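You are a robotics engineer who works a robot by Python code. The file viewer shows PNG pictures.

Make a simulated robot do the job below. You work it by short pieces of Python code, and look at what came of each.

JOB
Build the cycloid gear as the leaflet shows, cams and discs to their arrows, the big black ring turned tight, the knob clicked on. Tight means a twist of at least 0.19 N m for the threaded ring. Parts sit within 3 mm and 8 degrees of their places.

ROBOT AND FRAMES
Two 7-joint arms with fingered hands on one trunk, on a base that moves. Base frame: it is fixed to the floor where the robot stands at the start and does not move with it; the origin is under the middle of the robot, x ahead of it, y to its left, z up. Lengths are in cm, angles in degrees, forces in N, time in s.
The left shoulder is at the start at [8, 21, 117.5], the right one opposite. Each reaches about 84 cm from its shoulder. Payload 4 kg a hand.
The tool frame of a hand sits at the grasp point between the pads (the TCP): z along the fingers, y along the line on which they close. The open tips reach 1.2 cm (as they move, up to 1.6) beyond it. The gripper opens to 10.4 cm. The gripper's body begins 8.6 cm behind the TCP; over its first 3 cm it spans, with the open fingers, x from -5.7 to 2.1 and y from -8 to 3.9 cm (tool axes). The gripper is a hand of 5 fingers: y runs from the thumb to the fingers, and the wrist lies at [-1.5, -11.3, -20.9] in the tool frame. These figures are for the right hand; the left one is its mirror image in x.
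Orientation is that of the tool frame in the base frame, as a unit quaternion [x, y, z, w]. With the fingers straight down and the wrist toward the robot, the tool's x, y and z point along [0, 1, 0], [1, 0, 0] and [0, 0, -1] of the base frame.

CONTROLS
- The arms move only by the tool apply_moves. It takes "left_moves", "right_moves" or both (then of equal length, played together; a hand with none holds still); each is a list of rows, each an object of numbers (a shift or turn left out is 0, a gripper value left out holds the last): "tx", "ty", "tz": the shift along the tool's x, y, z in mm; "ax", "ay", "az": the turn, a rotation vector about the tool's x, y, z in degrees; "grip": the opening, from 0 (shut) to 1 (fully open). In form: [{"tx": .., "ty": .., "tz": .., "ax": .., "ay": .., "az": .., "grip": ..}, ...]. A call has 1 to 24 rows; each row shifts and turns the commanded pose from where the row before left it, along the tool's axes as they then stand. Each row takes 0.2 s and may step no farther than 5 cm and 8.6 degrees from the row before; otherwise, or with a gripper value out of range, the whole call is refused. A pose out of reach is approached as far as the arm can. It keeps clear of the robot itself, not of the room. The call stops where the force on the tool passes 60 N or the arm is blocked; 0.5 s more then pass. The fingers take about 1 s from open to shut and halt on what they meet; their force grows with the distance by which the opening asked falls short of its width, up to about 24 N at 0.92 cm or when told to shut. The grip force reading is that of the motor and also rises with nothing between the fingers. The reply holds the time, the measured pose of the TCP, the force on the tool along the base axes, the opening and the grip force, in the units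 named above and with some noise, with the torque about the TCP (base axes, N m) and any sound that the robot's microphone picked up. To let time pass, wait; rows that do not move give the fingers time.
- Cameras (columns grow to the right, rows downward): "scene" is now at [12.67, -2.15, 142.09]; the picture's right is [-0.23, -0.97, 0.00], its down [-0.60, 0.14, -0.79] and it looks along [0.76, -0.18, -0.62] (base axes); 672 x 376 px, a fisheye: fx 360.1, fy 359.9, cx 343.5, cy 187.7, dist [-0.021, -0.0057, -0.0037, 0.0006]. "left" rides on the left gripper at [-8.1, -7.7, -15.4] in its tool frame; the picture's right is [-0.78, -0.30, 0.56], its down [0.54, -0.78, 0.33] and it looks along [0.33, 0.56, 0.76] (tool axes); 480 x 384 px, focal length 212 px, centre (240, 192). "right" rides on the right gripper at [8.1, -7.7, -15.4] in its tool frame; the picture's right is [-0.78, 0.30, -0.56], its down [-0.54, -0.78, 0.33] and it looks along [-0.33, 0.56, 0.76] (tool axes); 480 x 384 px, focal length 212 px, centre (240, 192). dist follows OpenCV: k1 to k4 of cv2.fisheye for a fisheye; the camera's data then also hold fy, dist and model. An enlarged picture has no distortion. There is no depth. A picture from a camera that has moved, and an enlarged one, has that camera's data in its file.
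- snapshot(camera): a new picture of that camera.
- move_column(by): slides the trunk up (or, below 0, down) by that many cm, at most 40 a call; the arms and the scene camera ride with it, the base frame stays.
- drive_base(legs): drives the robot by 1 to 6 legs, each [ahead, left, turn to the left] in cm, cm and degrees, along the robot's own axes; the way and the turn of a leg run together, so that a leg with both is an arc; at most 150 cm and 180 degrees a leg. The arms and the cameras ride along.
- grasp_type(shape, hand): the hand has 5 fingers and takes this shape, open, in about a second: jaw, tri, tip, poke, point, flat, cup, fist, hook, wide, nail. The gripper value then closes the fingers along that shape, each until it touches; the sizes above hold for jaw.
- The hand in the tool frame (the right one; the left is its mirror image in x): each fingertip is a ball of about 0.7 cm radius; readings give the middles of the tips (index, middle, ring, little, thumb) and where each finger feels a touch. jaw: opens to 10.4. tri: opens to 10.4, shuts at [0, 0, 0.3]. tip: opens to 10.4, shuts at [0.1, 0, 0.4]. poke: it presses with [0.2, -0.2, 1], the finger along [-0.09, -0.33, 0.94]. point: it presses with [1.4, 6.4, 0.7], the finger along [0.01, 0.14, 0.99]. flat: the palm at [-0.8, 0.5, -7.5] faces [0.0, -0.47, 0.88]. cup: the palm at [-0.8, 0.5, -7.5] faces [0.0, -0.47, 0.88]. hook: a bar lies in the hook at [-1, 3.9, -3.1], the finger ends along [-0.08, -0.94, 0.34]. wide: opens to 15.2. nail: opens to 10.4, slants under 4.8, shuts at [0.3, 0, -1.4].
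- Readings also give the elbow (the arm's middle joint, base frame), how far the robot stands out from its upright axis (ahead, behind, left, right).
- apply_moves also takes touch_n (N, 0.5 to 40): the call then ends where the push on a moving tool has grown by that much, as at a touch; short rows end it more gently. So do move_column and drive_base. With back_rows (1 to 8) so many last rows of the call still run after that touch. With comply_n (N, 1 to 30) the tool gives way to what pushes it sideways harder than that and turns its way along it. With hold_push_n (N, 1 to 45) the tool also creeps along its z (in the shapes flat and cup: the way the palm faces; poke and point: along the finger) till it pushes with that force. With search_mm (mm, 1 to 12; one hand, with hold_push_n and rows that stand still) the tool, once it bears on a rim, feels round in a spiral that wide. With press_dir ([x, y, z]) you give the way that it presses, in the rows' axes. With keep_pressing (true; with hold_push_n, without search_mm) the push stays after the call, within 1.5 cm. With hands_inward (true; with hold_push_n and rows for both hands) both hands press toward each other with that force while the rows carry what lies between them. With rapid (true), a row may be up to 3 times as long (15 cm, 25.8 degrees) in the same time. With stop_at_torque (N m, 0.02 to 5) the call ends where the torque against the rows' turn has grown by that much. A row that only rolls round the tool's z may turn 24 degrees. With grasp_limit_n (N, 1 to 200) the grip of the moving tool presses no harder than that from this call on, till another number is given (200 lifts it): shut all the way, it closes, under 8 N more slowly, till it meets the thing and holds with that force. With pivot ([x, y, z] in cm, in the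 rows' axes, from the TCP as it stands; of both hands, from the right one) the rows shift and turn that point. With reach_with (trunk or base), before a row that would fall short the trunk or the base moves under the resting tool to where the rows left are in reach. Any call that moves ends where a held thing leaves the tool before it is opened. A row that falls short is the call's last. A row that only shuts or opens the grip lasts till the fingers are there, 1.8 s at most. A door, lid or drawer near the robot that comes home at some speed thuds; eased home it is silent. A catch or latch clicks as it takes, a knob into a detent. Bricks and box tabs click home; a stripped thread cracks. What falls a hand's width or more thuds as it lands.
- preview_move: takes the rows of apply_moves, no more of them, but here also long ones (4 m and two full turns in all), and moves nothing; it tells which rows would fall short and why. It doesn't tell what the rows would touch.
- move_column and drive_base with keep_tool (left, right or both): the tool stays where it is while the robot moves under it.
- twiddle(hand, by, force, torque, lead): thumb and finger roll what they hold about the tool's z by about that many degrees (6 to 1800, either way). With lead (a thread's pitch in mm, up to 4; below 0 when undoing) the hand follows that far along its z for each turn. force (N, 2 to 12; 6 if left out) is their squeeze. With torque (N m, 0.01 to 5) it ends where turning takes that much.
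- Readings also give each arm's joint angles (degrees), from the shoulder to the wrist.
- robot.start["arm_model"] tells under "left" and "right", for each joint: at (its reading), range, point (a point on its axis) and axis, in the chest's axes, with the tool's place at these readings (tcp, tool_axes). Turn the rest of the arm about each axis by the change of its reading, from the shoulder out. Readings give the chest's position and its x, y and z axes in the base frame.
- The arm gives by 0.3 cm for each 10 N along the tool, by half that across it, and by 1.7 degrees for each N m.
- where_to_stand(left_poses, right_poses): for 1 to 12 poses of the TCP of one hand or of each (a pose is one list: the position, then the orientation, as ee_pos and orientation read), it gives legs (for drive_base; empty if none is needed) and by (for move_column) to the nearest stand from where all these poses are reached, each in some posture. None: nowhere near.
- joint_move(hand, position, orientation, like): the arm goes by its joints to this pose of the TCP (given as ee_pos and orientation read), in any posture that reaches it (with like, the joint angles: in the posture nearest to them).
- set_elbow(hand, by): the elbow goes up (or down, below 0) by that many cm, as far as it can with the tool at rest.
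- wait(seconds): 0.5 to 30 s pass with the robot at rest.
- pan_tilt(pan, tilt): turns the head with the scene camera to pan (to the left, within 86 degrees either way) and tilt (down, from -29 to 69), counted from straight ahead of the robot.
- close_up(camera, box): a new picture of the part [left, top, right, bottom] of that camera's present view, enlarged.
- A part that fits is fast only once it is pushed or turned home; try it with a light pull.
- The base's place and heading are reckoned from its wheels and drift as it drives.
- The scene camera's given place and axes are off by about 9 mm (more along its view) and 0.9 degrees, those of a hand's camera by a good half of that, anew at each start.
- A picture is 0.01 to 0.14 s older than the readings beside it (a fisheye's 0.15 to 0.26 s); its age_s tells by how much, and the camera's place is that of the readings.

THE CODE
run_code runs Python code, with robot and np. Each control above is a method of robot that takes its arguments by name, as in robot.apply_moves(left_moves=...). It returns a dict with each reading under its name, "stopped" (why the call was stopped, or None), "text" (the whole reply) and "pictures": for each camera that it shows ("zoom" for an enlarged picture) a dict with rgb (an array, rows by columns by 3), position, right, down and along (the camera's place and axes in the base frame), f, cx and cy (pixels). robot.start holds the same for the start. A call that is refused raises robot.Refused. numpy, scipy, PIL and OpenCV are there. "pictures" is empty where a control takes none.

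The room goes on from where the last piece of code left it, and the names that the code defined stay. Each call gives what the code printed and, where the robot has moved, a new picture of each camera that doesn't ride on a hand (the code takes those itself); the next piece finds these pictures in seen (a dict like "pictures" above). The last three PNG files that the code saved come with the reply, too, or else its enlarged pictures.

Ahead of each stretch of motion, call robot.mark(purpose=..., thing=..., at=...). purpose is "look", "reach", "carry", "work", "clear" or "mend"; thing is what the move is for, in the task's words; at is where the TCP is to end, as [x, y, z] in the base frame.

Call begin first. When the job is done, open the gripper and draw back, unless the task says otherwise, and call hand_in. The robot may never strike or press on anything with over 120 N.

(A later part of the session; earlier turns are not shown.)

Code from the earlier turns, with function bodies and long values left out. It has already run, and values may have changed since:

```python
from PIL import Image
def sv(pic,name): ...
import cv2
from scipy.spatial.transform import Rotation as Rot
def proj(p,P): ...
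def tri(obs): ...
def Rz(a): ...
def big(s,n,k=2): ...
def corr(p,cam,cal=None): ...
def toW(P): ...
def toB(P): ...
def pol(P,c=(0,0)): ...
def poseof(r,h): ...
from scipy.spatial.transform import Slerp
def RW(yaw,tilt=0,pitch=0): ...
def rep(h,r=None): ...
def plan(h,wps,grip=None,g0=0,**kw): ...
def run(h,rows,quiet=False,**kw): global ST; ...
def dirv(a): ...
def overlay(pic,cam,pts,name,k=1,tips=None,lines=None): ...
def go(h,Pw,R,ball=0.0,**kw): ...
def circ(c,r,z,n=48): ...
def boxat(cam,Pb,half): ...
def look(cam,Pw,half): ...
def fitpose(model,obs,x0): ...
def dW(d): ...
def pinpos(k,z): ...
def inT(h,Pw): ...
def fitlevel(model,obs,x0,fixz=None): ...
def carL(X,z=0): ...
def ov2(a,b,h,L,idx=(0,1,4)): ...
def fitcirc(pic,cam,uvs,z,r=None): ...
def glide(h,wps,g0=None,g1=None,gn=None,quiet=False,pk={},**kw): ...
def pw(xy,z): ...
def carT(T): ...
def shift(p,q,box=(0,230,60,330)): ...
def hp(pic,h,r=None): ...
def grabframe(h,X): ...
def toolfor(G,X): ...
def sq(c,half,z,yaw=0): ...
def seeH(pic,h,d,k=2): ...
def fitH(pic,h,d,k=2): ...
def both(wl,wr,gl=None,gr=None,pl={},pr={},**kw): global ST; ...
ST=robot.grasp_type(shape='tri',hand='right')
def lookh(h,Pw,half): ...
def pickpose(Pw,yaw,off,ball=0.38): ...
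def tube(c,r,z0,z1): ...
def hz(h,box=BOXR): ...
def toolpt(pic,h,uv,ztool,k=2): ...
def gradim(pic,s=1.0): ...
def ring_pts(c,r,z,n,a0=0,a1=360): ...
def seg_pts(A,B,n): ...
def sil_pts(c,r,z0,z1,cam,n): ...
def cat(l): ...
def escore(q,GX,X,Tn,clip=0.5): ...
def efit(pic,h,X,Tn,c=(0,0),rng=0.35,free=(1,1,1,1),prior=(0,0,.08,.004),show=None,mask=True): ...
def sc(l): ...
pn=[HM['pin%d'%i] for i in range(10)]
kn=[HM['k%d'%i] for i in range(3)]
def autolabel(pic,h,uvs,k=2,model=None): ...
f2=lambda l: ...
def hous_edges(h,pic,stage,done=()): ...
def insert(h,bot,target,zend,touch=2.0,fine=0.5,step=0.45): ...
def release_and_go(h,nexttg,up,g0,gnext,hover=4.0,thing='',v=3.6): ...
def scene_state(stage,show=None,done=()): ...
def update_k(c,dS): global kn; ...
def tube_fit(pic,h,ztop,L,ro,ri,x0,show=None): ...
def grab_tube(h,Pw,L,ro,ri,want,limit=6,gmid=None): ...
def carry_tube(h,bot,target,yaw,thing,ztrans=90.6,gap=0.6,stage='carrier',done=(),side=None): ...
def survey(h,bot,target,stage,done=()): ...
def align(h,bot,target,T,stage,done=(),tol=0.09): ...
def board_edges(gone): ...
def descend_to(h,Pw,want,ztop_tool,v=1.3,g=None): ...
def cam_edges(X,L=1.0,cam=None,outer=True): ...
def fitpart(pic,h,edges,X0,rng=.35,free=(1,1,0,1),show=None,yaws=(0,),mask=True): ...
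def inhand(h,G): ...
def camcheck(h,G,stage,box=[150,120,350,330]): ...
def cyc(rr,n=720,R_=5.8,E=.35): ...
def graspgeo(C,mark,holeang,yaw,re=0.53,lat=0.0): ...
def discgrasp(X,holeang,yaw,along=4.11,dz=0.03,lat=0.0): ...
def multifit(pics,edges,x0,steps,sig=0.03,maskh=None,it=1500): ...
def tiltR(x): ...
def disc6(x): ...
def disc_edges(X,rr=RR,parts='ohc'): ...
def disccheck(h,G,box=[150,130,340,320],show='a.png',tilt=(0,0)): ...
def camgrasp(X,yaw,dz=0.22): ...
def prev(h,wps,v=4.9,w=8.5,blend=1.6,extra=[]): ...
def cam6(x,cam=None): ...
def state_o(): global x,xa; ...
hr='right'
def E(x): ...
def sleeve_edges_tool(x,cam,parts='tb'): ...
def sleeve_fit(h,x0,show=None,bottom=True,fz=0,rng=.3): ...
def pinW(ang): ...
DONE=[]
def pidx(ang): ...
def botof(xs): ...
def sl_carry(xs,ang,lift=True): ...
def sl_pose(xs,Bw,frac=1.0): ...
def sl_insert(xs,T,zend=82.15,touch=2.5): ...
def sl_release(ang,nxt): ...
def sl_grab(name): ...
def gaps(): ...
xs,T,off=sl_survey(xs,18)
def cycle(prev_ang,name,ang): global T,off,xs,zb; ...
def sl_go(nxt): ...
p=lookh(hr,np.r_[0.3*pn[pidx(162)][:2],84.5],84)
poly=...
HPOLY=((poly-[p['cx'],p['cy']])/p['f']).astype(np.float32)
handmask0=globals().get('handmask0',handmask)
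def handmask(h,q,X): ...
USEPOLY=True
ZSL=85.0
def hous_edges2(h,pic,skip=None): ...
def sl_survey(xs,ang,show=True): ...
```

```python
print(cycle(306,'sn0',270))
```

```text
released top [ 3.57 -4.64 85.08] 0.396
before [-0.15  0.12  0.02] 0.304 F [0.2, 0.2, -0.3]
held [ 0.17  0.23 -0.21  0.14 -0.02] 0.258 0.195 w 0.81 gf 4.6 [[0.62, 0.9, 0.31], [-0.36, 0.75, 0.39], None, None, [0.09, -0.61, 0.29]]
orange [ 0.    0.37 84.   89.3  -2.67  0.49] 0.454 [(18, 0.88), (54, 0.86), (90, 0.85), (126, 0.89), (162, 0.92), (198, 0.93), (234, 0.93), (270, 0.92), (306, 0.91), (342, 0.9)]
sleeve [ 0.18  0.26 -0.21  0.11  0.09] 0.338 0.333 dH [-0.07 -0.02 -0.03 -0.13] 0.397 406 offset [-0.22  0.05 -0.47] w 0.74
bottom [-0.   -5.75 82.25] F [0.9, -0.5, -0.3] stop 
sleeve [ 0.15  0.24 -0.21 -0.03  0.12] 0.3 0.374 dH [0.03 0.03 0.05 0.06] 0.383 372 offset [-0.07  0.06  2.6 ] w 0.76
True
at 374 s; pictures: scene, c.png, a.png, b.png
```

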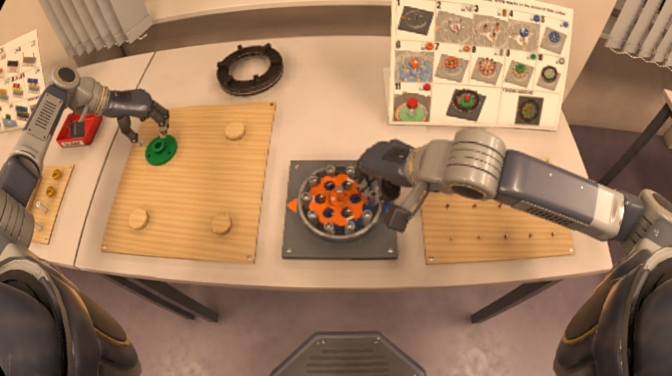

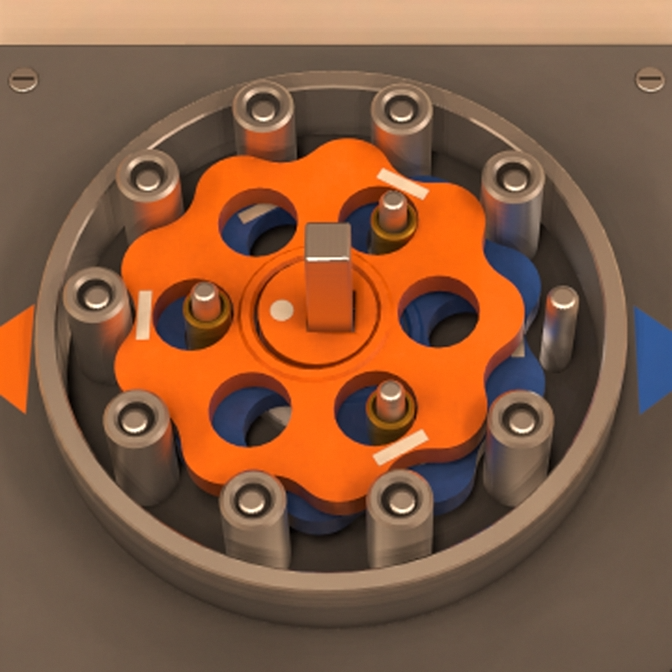

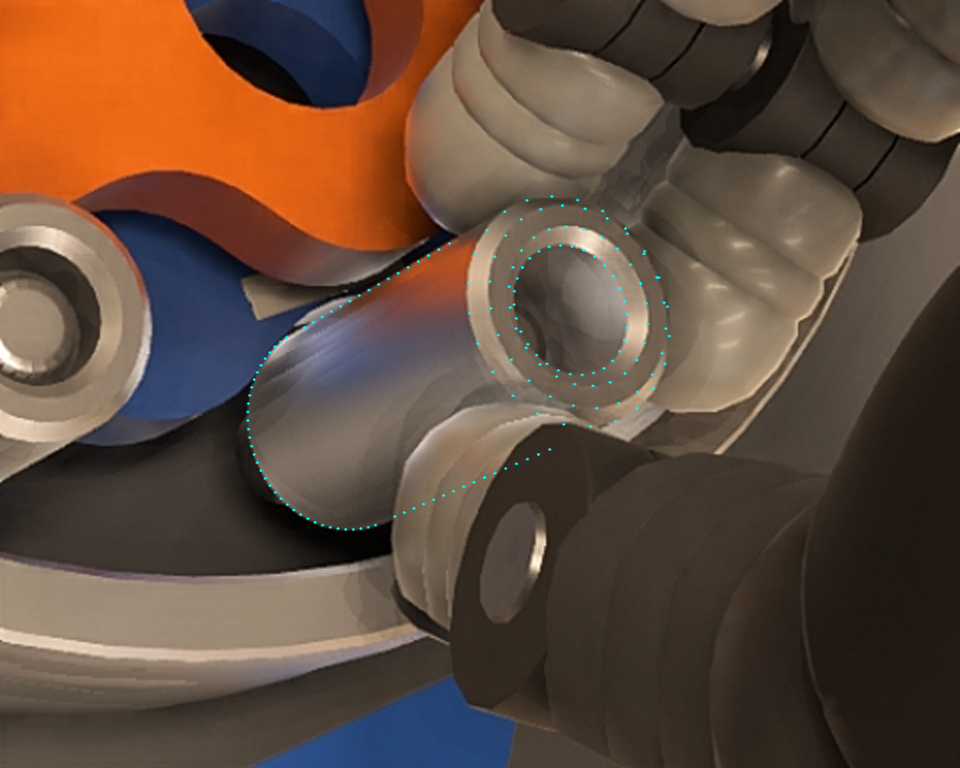

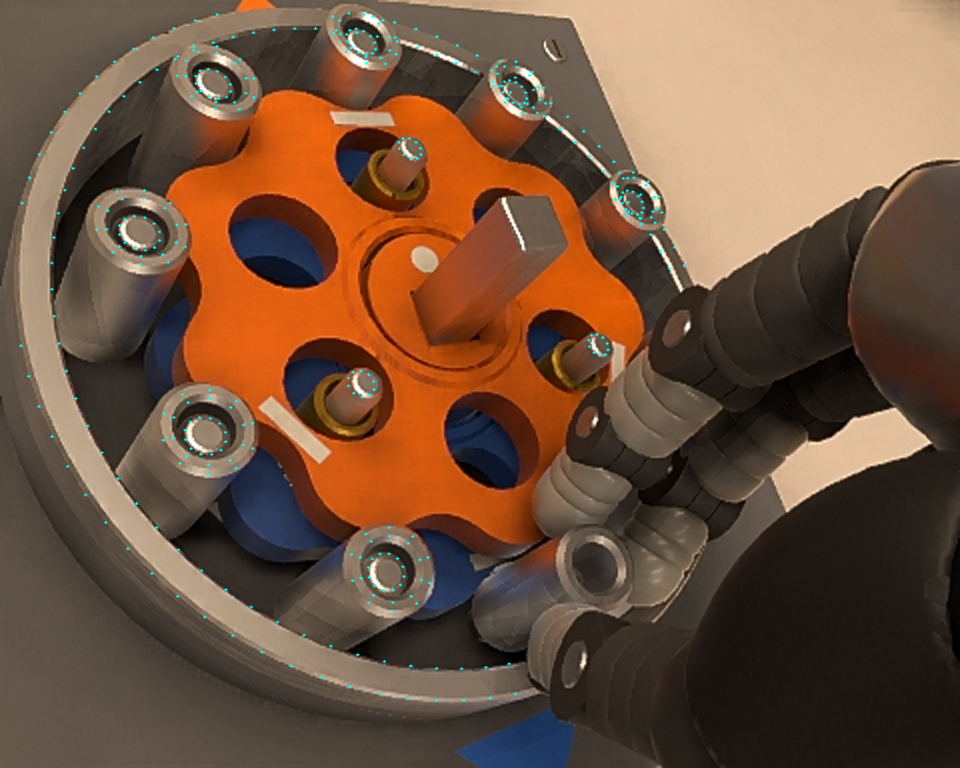

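```python
a=hz('left',[190,160,330,290]);big(a,'a.png')
b=look('scene',[13.6,40.4,82.5],20);sv(b,'b.png')
r1=look('scene',[37,21.5,82],40);sv(r1,'c.png')
```

```text
at 374 s; pictures: a.png, b.png, c.png
```

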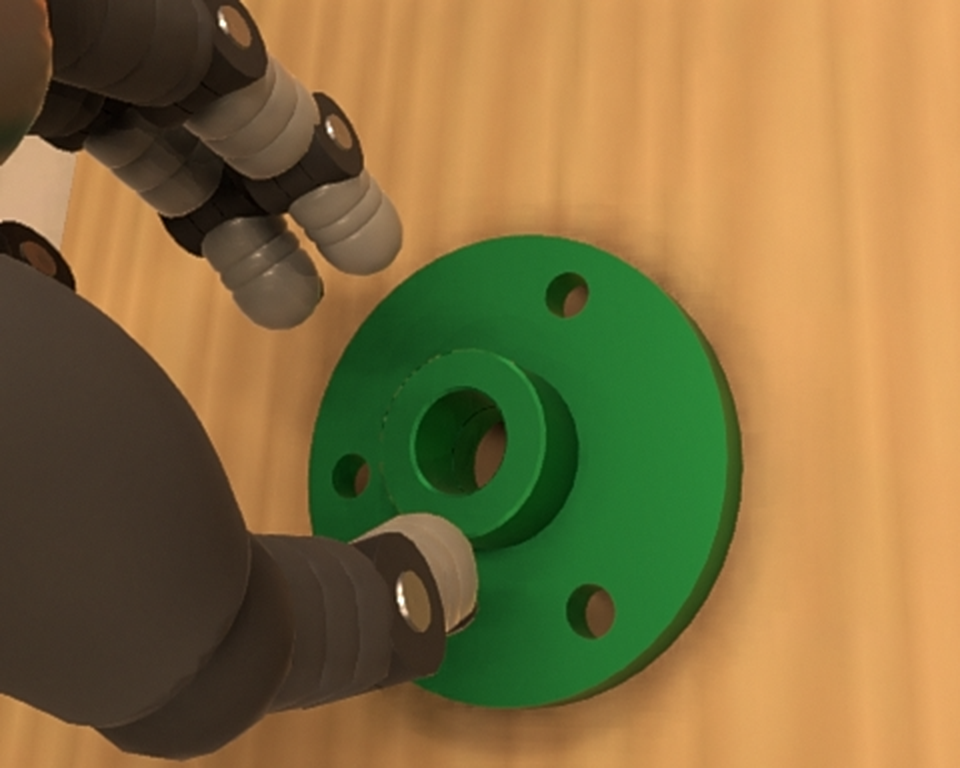

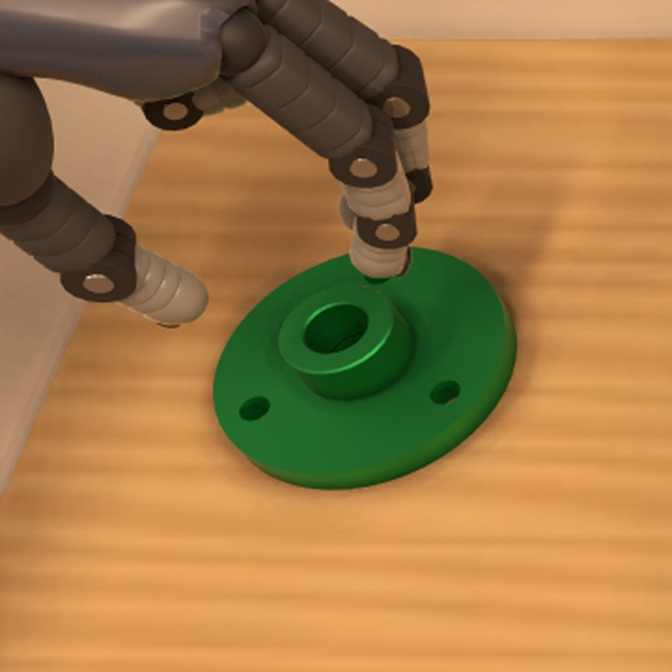

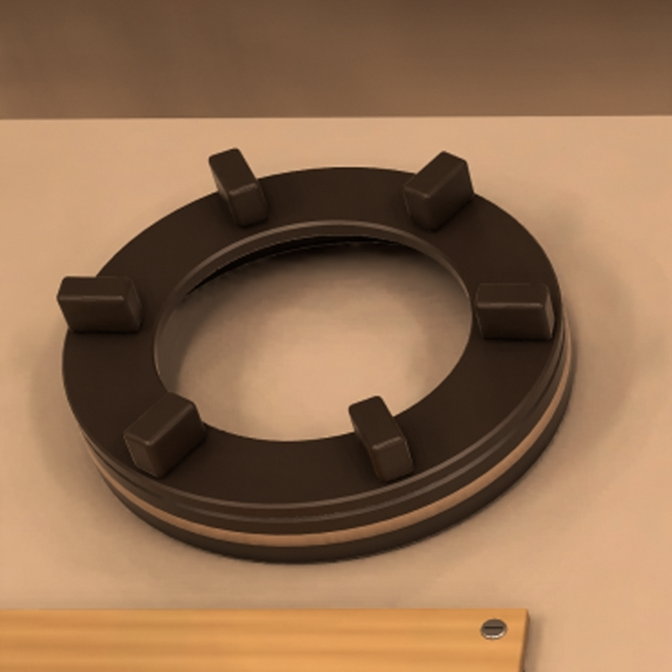

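```python
def green_full(x):
    # u,v,ztop plate,yaw,Ro,rh,hub h,hub ro,hub ri
    l=[ring_pts(x[:2],x[4],x[2],90)]+[ring_pts(np.array(x[:3])+3.1*dirv(x[3]+120*k),x[5],x[2],20) for k in range(3)]
    l+=[ring_pts(x[:2],x[7],x[2]+x[6],36),ring_pts(x[:2],x[8],x[2]+x[6]-.05,30)];return cat(l)
qa,qb=corr(a,'left'),corr(b,'scene')
for n,ua,ub in (('hole near-left',(590,611),(254,408)),('hole near-right',(567,294),(445,391)),('hub',(461,440),(335,327))):
    Xp,e=tri([(qa,ua[0]/2,ua[1]/2),(qb,*ub)]);print(n,toW(Xp),e)
best=max((multifit([(a,'left'),(b,'scene')],green_full,[13.75,40.5,z,126,3.9,.42,1.3,1.45,.85],[.05,.05,.05,1,.05,.03,.06,.03,.03],sig=.05,maskh=False) for z in(81.3,81.5)),key=lambda r:r[1]);print(best)
xg,sg=multifit([(a,'left')],green_full,best[0],[.03,.03,0,.5,.03,.02,.04,.02,.02],sig=.02,maskh=False);print(xg,sg)
xg2,sg2=multifit([(b,'scene')],green_full,best[0],[.03,.03,0,.5,.03,.02,.04,.02,.02],sig=.02,maskh=False);print(xg2,sg2)
efit(a,'left',*green_full(xg),rng=0,free=(0,0,0,0),show='a.png',mask=False);efit(b,'scene',*green_full(xg2),rng=0,free=(0,0,0,0),show='b.png')
```

```text
hole near-left [11.93 43.08 81.58] [0.0, 0.0]
hole near-right [12.52 37.74 81.54] [0.02, 0.02]
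hub [13.71 40.56 82.97] [0.04, 0.04]
(array([ 13.76,  40.58,  81.53, 126.03,   4.08,   0.41,   1.4 ,   1.51,   0.87]), np.float64(0.318))
[ 13.76  40.58  81.53 125.93   4.07   0.41   1.37   1.51   0.88] 0.373
[ 13.76  40.58  81.53 126.12   4.09   0.41   1.41   1.54   0.88] 0.35
at 374 s; pictures: a.png, b.png
```

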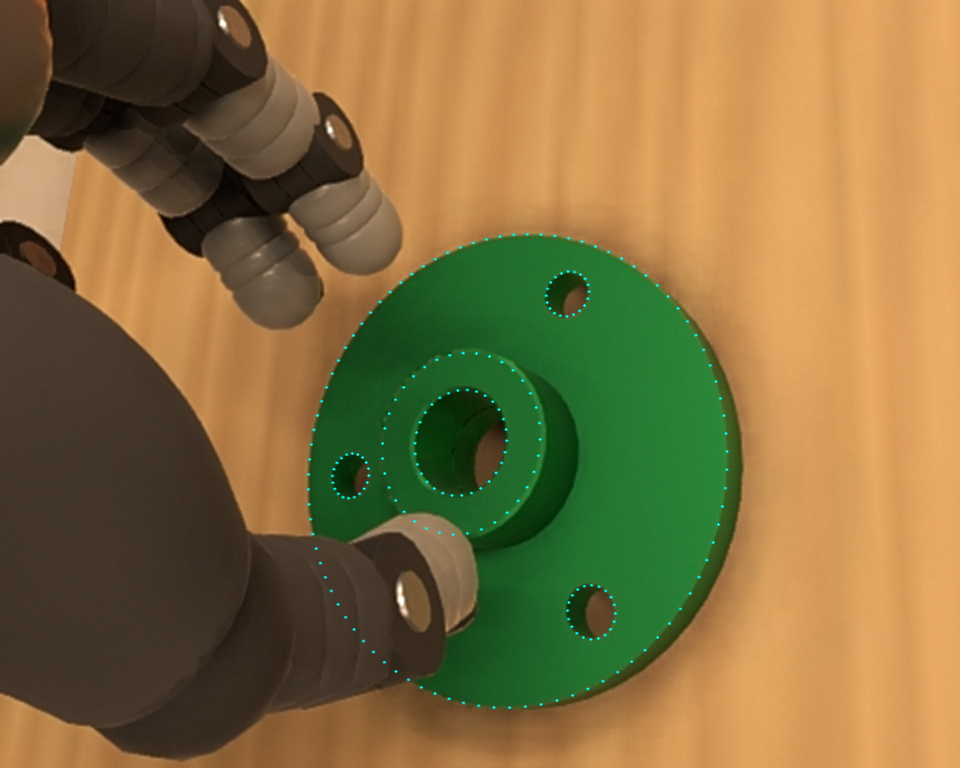

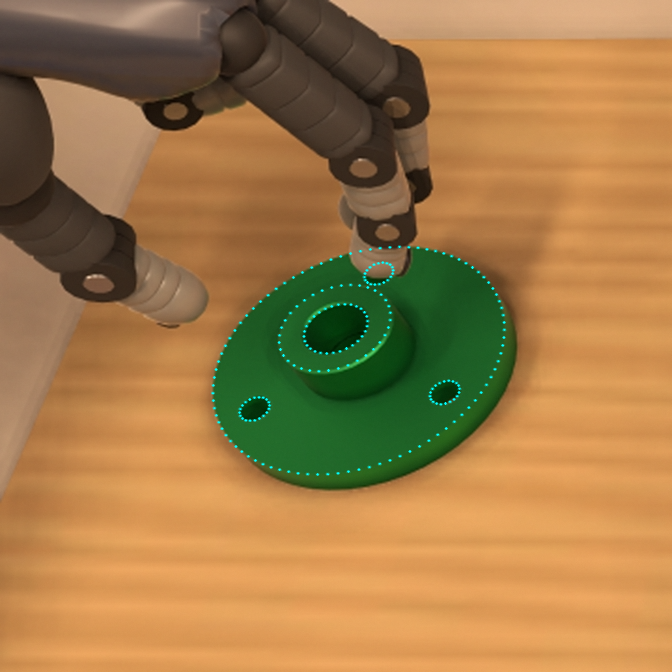

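```python
USEPOLY=False
rl=lookh('left',[37,21.5,82.5],60);big(rl,'a.png')
rr_=lookh('right',[37,21.5,82.5],45);big(rr_,'b.png')
k1=look('scene',[6.3,-22.8,82],14);sv(k1,'c.png')
```

```text
at 374 s; pictures: a.png, b.png, c.png
```

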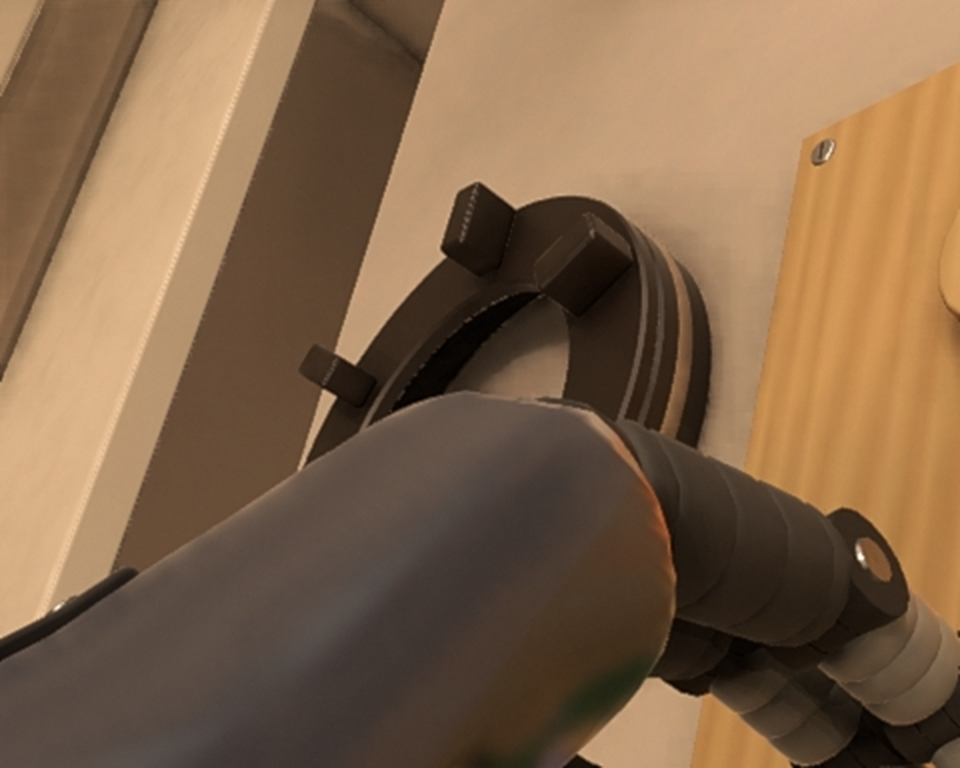

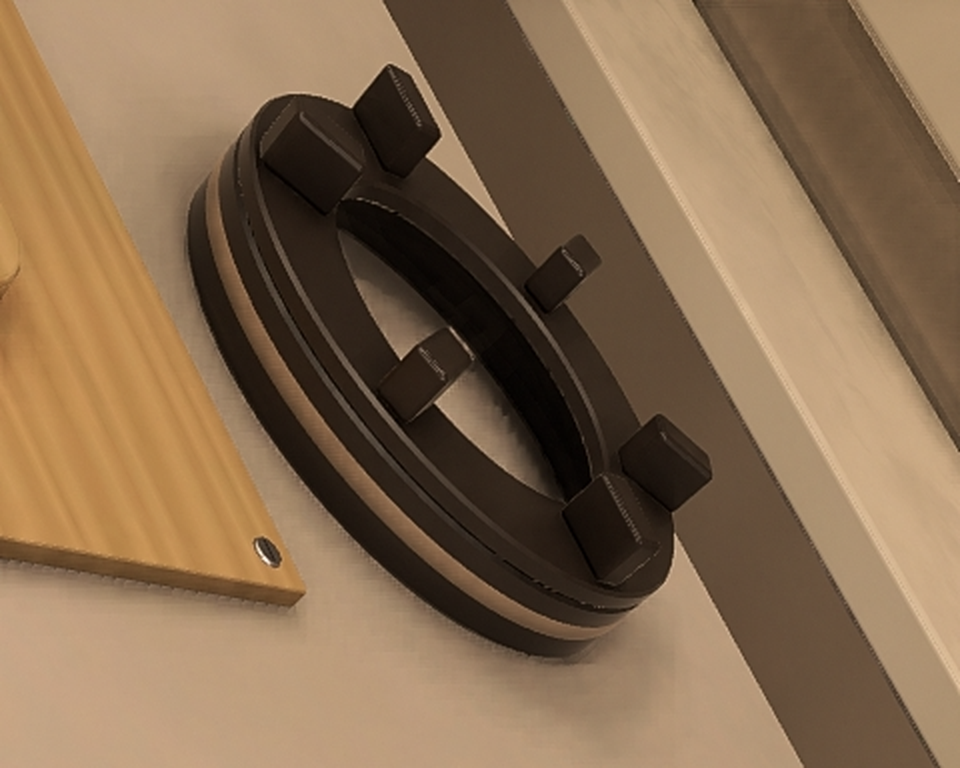

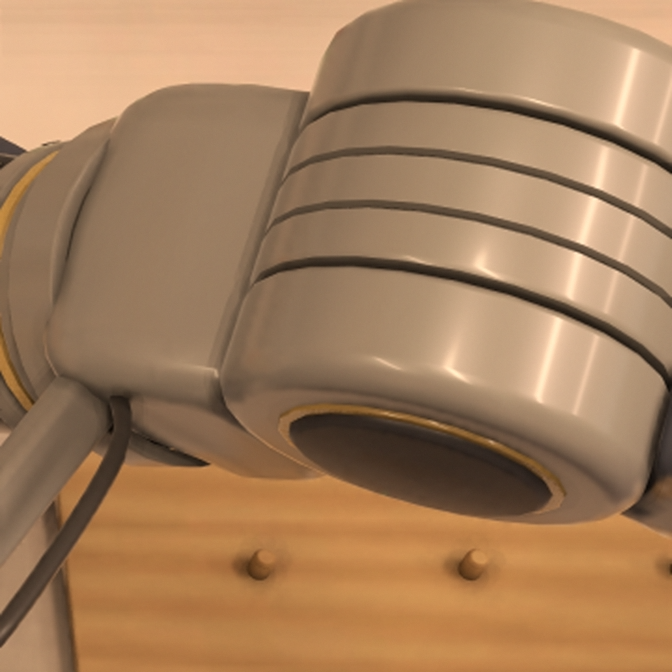

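```python
q1,q2=corr(r1,'scene'),corr(rr_,'right')
LP=[]
for ua,ub in (((162,420),(328,140)),((96,287),(400,92)),((233,168),(583,255)),((438,172),(686,440)),((513,292),(632,510)),((378,424),(453,350))):
    Xp,e=tri([(q1,*ua),(q2,ub[0]/2,ub[1]/2)]);LP.append(toW(Xp))
LP=np.array(LP);cR=LP.mean(0);print(cR,[pol(p_-cR) for p_ in LP],LP[:,2])
def lug_edges(c,ang,ri,ro,w,z0,z1,top=True):
    Rr=Rz(ang);cs=[np.r_[c[:2],0]+Rr@[r,s*w/2,0] for r,s in((ri,1),(ro,1),(ro,-1),(ri,-1))];l=[]
    for i in range(4):
        l.append(seg_pts(cs[i]+[0,0,z1],cs[(i+1)%4]+[0,0,z1],6 if i%2==0 else 3))
        if not top: l+=[seg_pts(cs[i]+[0,0,z0],cs[i]+[0,0,z1],4),seg_pts(cs[i]+[0,0,z0],cs[(i+1)%4]+[0,0,z0],4 if i%2==0 else 2)]
    return l
def ring_full(x):
    # u,v,ztop,ang,Ro,Ri,lri,lro,lw,lh,zbottom,Rb
    l=[ring_pts(x[:2],x[4],x[2],100),ring_pts(x[:2],x[5],x[2],70),ring_pts(x[:2],x[11],x[10],50,140,285)]
    for k in range(6): l+=lug_edges(x,x[3]+60*k,x[6],x[7],x[8],x[2],x[2]+x[9],False)
    return cat(l)
a0=np.mean([(pol(p_-cR)[1]+10)%60-10 for p_ in LP])
best=max((multifit([(r1,'scene'),(rr_,'right')],ring_full,[cR[0],cR[1],cR[2]-lh,a0,8.0,5.0,5.4,7.8,1.0,lh,80.1,8.1],[.08,.08,.08,1,.08,.08,.08,.08,.05,.08,.08,.08],sig=.1,maskh=False,it=2500) for lh in(1.6,2.0)),key=lambda r:r[1]);print(best)
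xR,sR=multifit([(r1,'scene'),(rr_,'right')],ring_full,best[0],[.04,.04,.04,.5,.04,.04,.04,.04,.03,.04,.04,.04],sig=.05,maskh=False,it=2500);print(xR,sR)
efit(r1,'scene',*ring_full(xR),rng=0,free=(0,0,0,0),show='a.png');efit(rr_,'right',*ring_full(xR),rng=0,free=(0,0,0,0),show='b.png',mask=False)
```

```text
[38.23 23.26 84.01] [(7.01, 147.3), (7.21, 89.8), (7.48, 27.8), (7.03, -33.0), (7.1, -90.5), (7.49, -151.5)] [83.78 83.98 83.89 84.16 83.98 84.27]
(array([38.24, 23.27, 82.53, 28.23,  8.43,  5.42,  5.54,  8.33,  1.18,  1.42, 80.42,  7.69]), np.float64(0.235))
[38.24 23.27 82.51 28.25  8.43  5.42  5.52  8.34  1.13  1.43 80.38  7.62] 0.274
at 374 s; pictures: a.png, b.png
```

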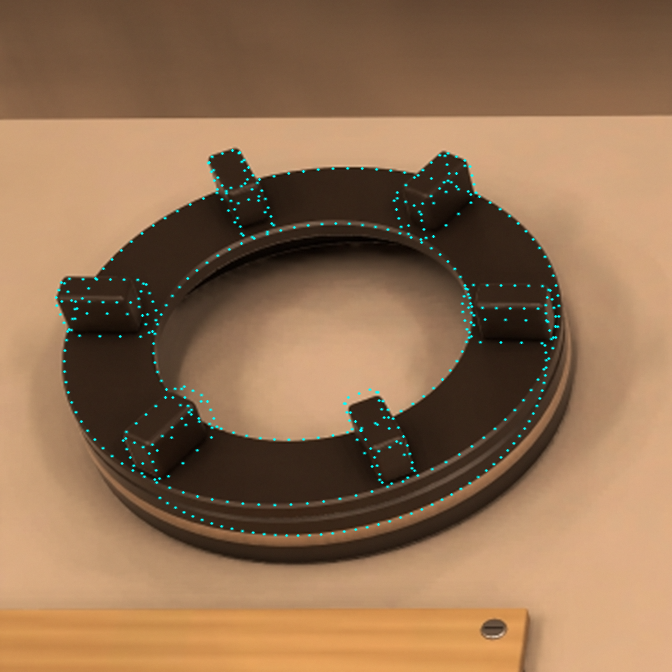

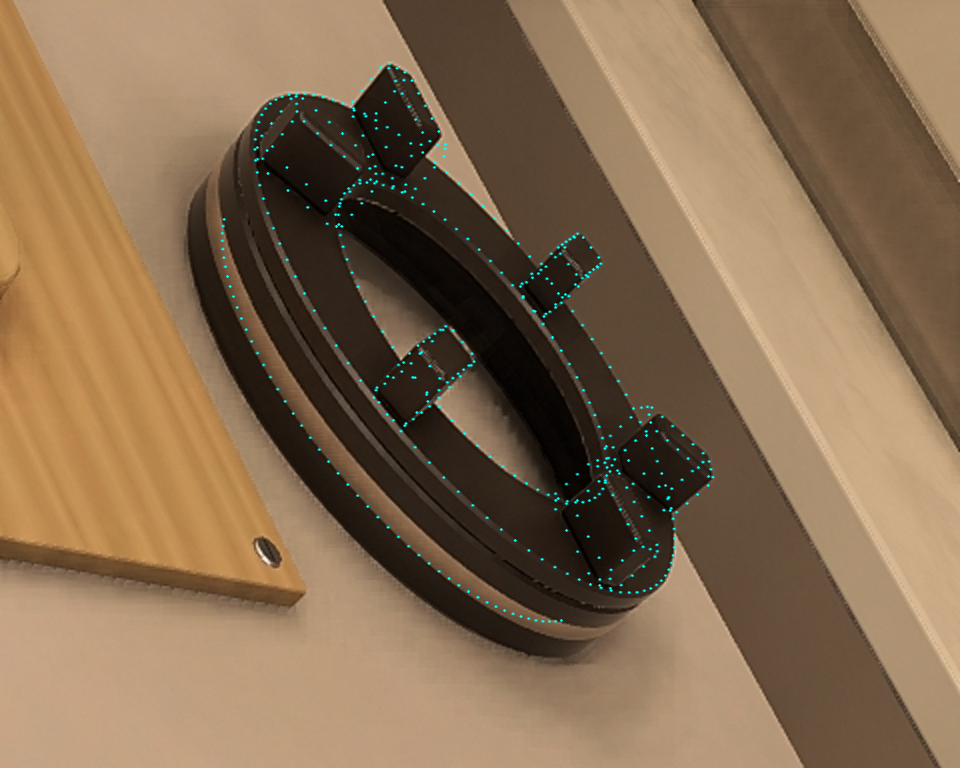

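```python
USEPOLY=True;sl_release(270,None);USEPOLY=False
h='left'
def green_edges(X):
    return green_full([X[0],X[1],X[2],X[3],4.08,.41,1.39,1.51,.88])
def green6(x):
    Xe,Te=green_edges([0,0,0,x[3]]);Rt=tiltR(x);return Xe@Rt.T+x[:3],Te@Rt.T
Xg=np.array([13.76,40.58,81.53,126.0])
P,R=poseof(ST,hr);tk=(toB([6.3,-22.8,88.0]),RW(45))
wr=[(np.r_[P[:2],89.3],RW(45)),(tk[0]+[0,0,1.3],tk[1]),tk]
tl=(toB(Xg[:3]+[0,0,1.4-0.05]+0.05*dirv(-64.3)),RW(-64.3))
robot.mark(purpose='reach',thing='green plate',at=list(tl[0]))
both([tl],wr,gr=(0.17,0.44,(3,-2)),pl=dict(v=1.0),pr=dict(v=3.0,blend=1.5))
a=hz(h,[185,160,305,280]);X,s_,n_=fitpart(a,h,green_edges,Xg,rng=.3,show='a.png');print(X,s_,n_,inT(h,X[:3]+[0,0,1.4]))
c,dS=scene_state('orange',done=list(range(10)));sv(c,'c.png');update_k(c,dS)
k1=look('scene',[6.3,-22.8,82],14);sv(k1,'b.png')
```

```text
released top [ 0.18 -5.84 84.97] 0.382
left [13.78 40.46 82.89] -64.29 0.03 -0.34 F [-0.7  1.  -0.1] M [0.02, 0.02, 0.01] w 3.73 gf 0.0 stop None t 378.2
   | left joints allow a turn about the tool's z of: [30.0, -50.0]
   | right joints allow a turn about the tool's z of: [160.0, -170.0]
right [  6.32 -22.79  88.04] 44.94 0.07 0.35 F [ 0.2 -0.1 -0.2] M [0.01, 0.0, -0.02] w 4.42 gf 0.0 stop None t 378.2
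   | left joints allow a turn about the tool's z of: [30.0, -50.0]
   | right joints allow a turn about the tool's z of: [160.0, -170.0]
[ 13.77  40.54  81.53 126.02] 0.382 123 [ 0.02 -0.07 -0.04]
k 0 [-0.02  3.12 85.1 ] (3.12, 90.4) 0.445
k 1 [-2.76 -1.51 85.1 ] (3.15, -151.3) 0.444
k 2 [ 2.73 -1.58 85.1 ] (3.15, -30.0) 0.432
at 378 s; pictures: scene, a.png, c.png, b.png
```

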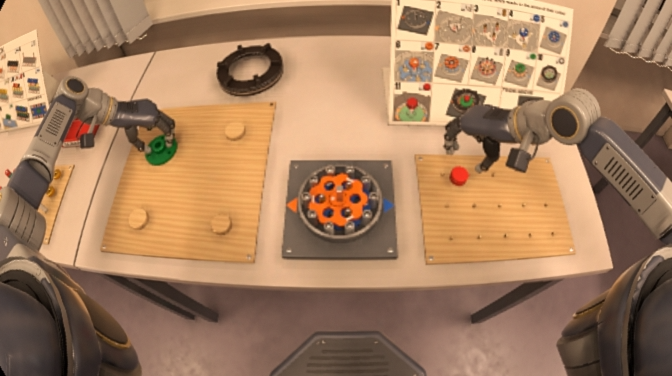

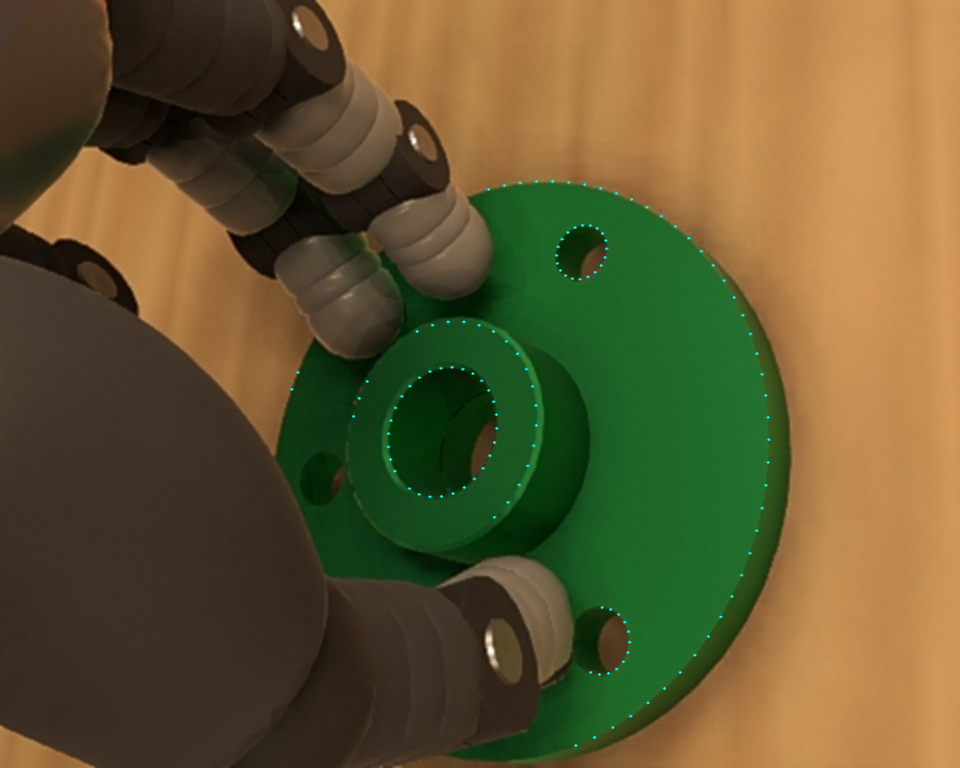

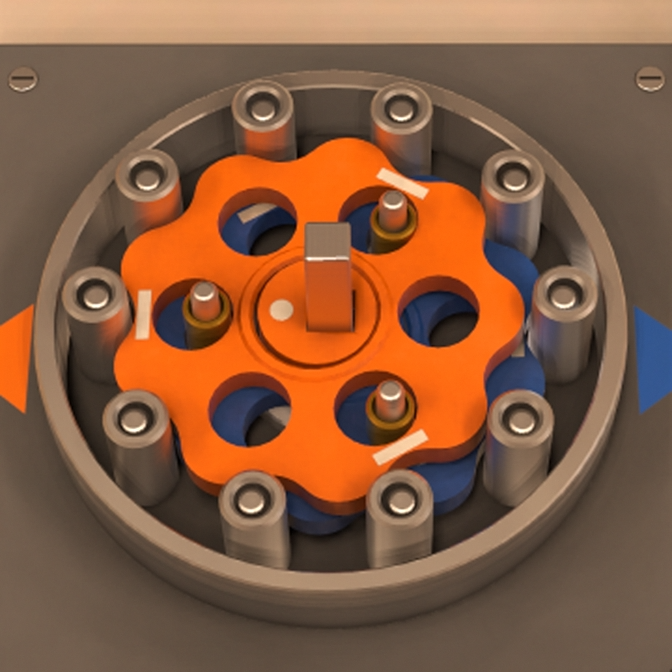

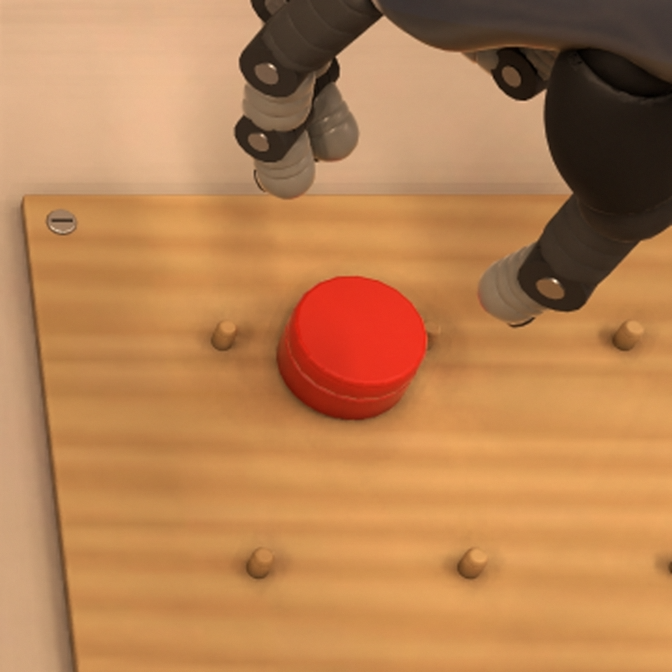

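```python
run(h,[dict(grip=0.16)],grasp_limit_n=7.5);print(ST['left_fingertips'])
a=hz(h,[185,160,305,280]);X,s_,n_=fitpart(a,h,green_edges,X,rng=.25);print(X,s_,n_,inT(h,X[:3]+[0,0,1.4]))
Gg=grabframe(h,X);Pt,Rt=toolfor(Gg,[0,0,85.05,89.7])
t=ST['left_touch']
if t[0] and t[1] and t[4]:
    robot.mark(purpose='carry',thing='green plate',at=list(Pt))
    P,R=poseof(ST,h);glide(h,[(P+[0,0,1.6],R)],pk=dict(v=0.9))
def greencheck(G,show='a.png',tilt=(0,0)):
    a=hz(h,[185,160,305,280]);X0=inhand(h,G)
    X,s_,n_=fitpart(a,h,green_edges,X0,rng=.15)
    xa,sa=multifit([(a,h)],green6,[*X,*tilt],[.04,.04,.04,.4,.8,.8],sig=.025);print('green',X0,xa,sa)
    efit(a,h,*green6(xa),rng=0,free=(0,0,0,0),show=show);return xa
xa=greencheck(Gg)
b=look('scene',xa[:3]+[0,0,.5],20);print(multifit([(b,'scene')],green6,xa,[.04,.04,0,.4,.8,.8],sig=.025));sv(b,'b.png')
```

```text
left [13.77 40.42 82.88] -64.29 0.02 -0.23 F [0.4 0.8 0.5] M [-0.01, 0.02, 0.0] w 2.8 gf 7.0 stop None t 379.1
   | left_mean force: [0.32, 0.34, -0.24]
   | left_touch: [[-0.61, 1.69, 0.37], [0.83, 1.6, 0.24], -, -, [-0.11, -1.43, 0.26]]
   | right_mean force: [-0.1, 0.04, -0.09]
   | left joints allow a turn about the tool's z of: [30.0, -50.0]
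[[-0.87, 2.09, 0.42], [0.87, 2.09, 0.28], [2.56, -0.7, -6.04], [3.62, -0.69, -6.63], [-0.03, -1.92, 0.32]]
[ 13.83  40.3   81.53 127.27] 0.41 114 [ 0.01  0.13 -0.05]
left [13.85 40.48 84.64] -64.29 0.03 -0.34 F [ 0.4 -0.5 -0.9] M [0.0, 0.0, 0.01] w 2.69 gf 7.0 stop None t 380.4
   | left_touch: [[-0.53, 1.53, 0.37], [0.72, 1.63, 0.45], -, -, [-0.12, -1.38, 0.32]]
   | left joints allow a turn about the tool's z of: [30.0, -60.0]
green [ 13.91  40.37  83.29 127.27] [ 13.88  40.39  83.23 128.37  -0.17   0.44] 0.409
(array([ 13.74,  40.31,  83.23, 128.68,  -0.2 ,   0.76]), np.float64(0.337))
at 380 s; pictures: scene, a.png, b.png
```

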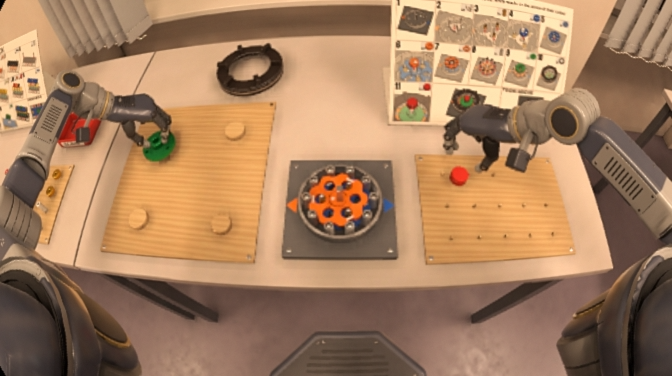

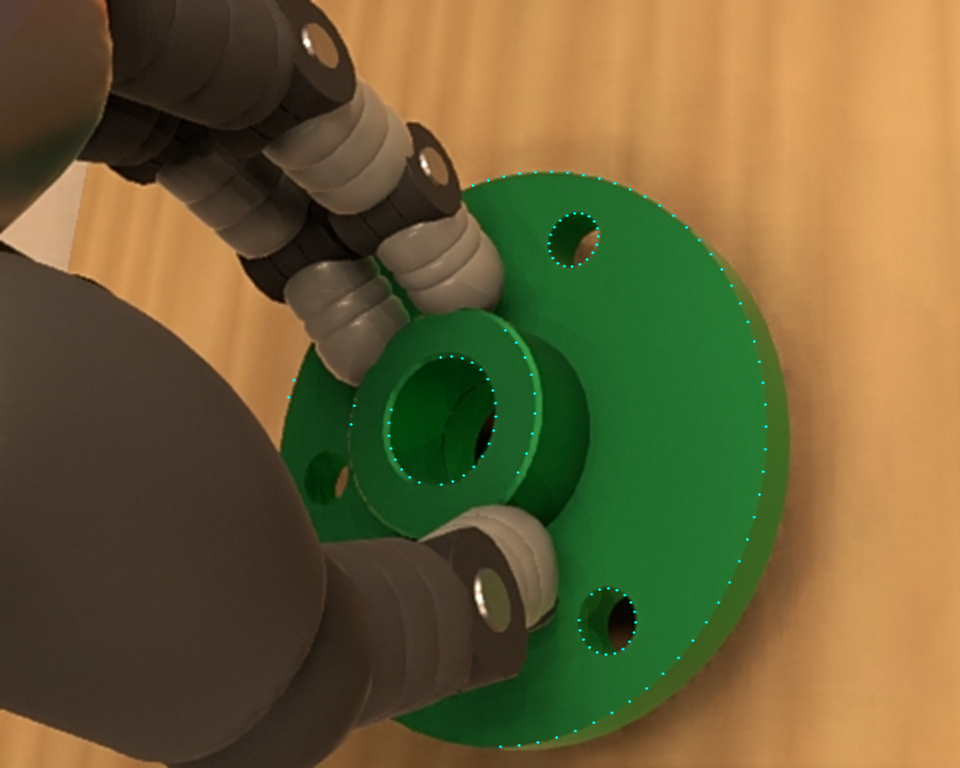

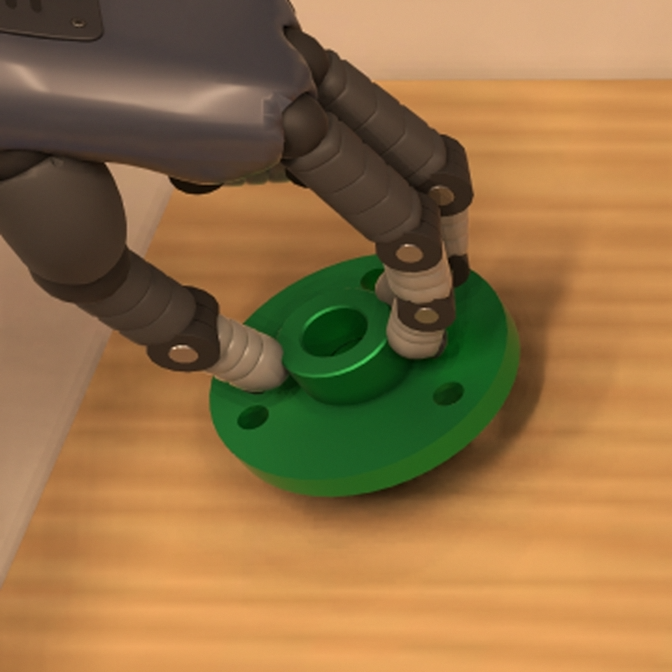

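```python
Gg=grabframe(h,xa[:4])
tg=toolfor(Gg,[0,0,89.1,89.7]);P,R=poseof(ST,h);sl=Slerp([0,1],Rot.from_matrix([R,tg[1]]))
wps=[(np.r_[P[:2],90.3]+0.25*np.r_[tg[0][:2]-P[:2],0],sl(.2).as_matrix()),(np.r_[tg[0][:2],91.7]+0.12*np.r_[P[:2]-tg[0][:2],0],sl(.92).as_matrix()),tg]
rows=plan(h,wps,v=3.0,w=6.0,blend=3.0);pv=robot.preview_move(left_moves=rows+[dict(tz=20),dict(tz=20)])['text'];print(len(rows),pv)
def hous_edges3(h,pic):
    l=[]
    for ang in range(18,360,36):
        p_=pn[pidx(ang)];l+=[ring_pts(p_,.7,ZSL,10),ring_pts(p_,.55,ZSL,10),ring_pts(p_,.315,84.8,12)]
    l+=[ring_pts((0,0),7.46,83.77,120)]
    return cat(l)
def hsurvey(h,occl=None,show='b.png'):
    p=lookh(h,[0,0,85],85);X_,T_=hous_edges3(h,p)
    if occl is not None:
        cam=toW(corr(p,h)['position']);t=(occl[2]-X_[:,2])/(cam[2]-X_[:,2]);Y=X_+t[:,None]*(cam-X_);ok=np.linalg.norm(Y[:,:2]-occl[:2],axis=1)>occl[3];X_,T_=X_[ok],T_[ok]
    x,s_,n_=efit(p,h,X_,T_,rng=.35,prior=(0,0,.2,.006),show=show);print('dH',x,s_,n_);return x
if pv.startswith('every'):
    run(h,rows);xa=greencheck(Gg);x=hsurvey(h,[*xa[:2],xa[2]-.4,4.5])
    c,dS=scene_state('orange',done=list(range(10)));sv(c,'c.png');print(dS,multifit([(c,'scene')],green6,xa-np.r_[x[:3],0,0,0],[.04,.04,0,.4,.8,.8],sig=.03))
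```

```text
17 every row is in reach
left fingertips at the last pose, as now bent (base frame): [[81.0, -5.9, 86.2], [82.5, -6.7, 86.2], [85.2, -5.3, 93.1], [86.3, -5.7, 93.6], [83.7, -2.7, 86.3]]
left [ 0.01 -0.04 90.59] -102.84 0.17 0.19 F [-0.2 -1.3 -1.5] M [0.03, 0.01, 0.04] w 2.73 gf 7.5 stop None t 384.3
   | left_touch: [[-0.57, 1.63, 0.31], [0.77, 1.64, 0.44], -, -, [-0.11, -1.41, 0.29]]
   | left joints allow a turn about the tool's z of: [140.0, -190.0]
green [-0.03 -0.15 89.18 89.82] [-0.   -0.14 89.2  89.38  0.5   0.46] 0.411
dH [ 0.16 -0.04  0.   -0.03] 0.446 276
[ 0.01 -0.02  0.   -0.04] (array([-0.11, -0.06, 89.2 , 89.64,  0.81,  1.05]), np.float64(0.282))
at 384 s; pictures: scene, a.png, b.png, c.png
```

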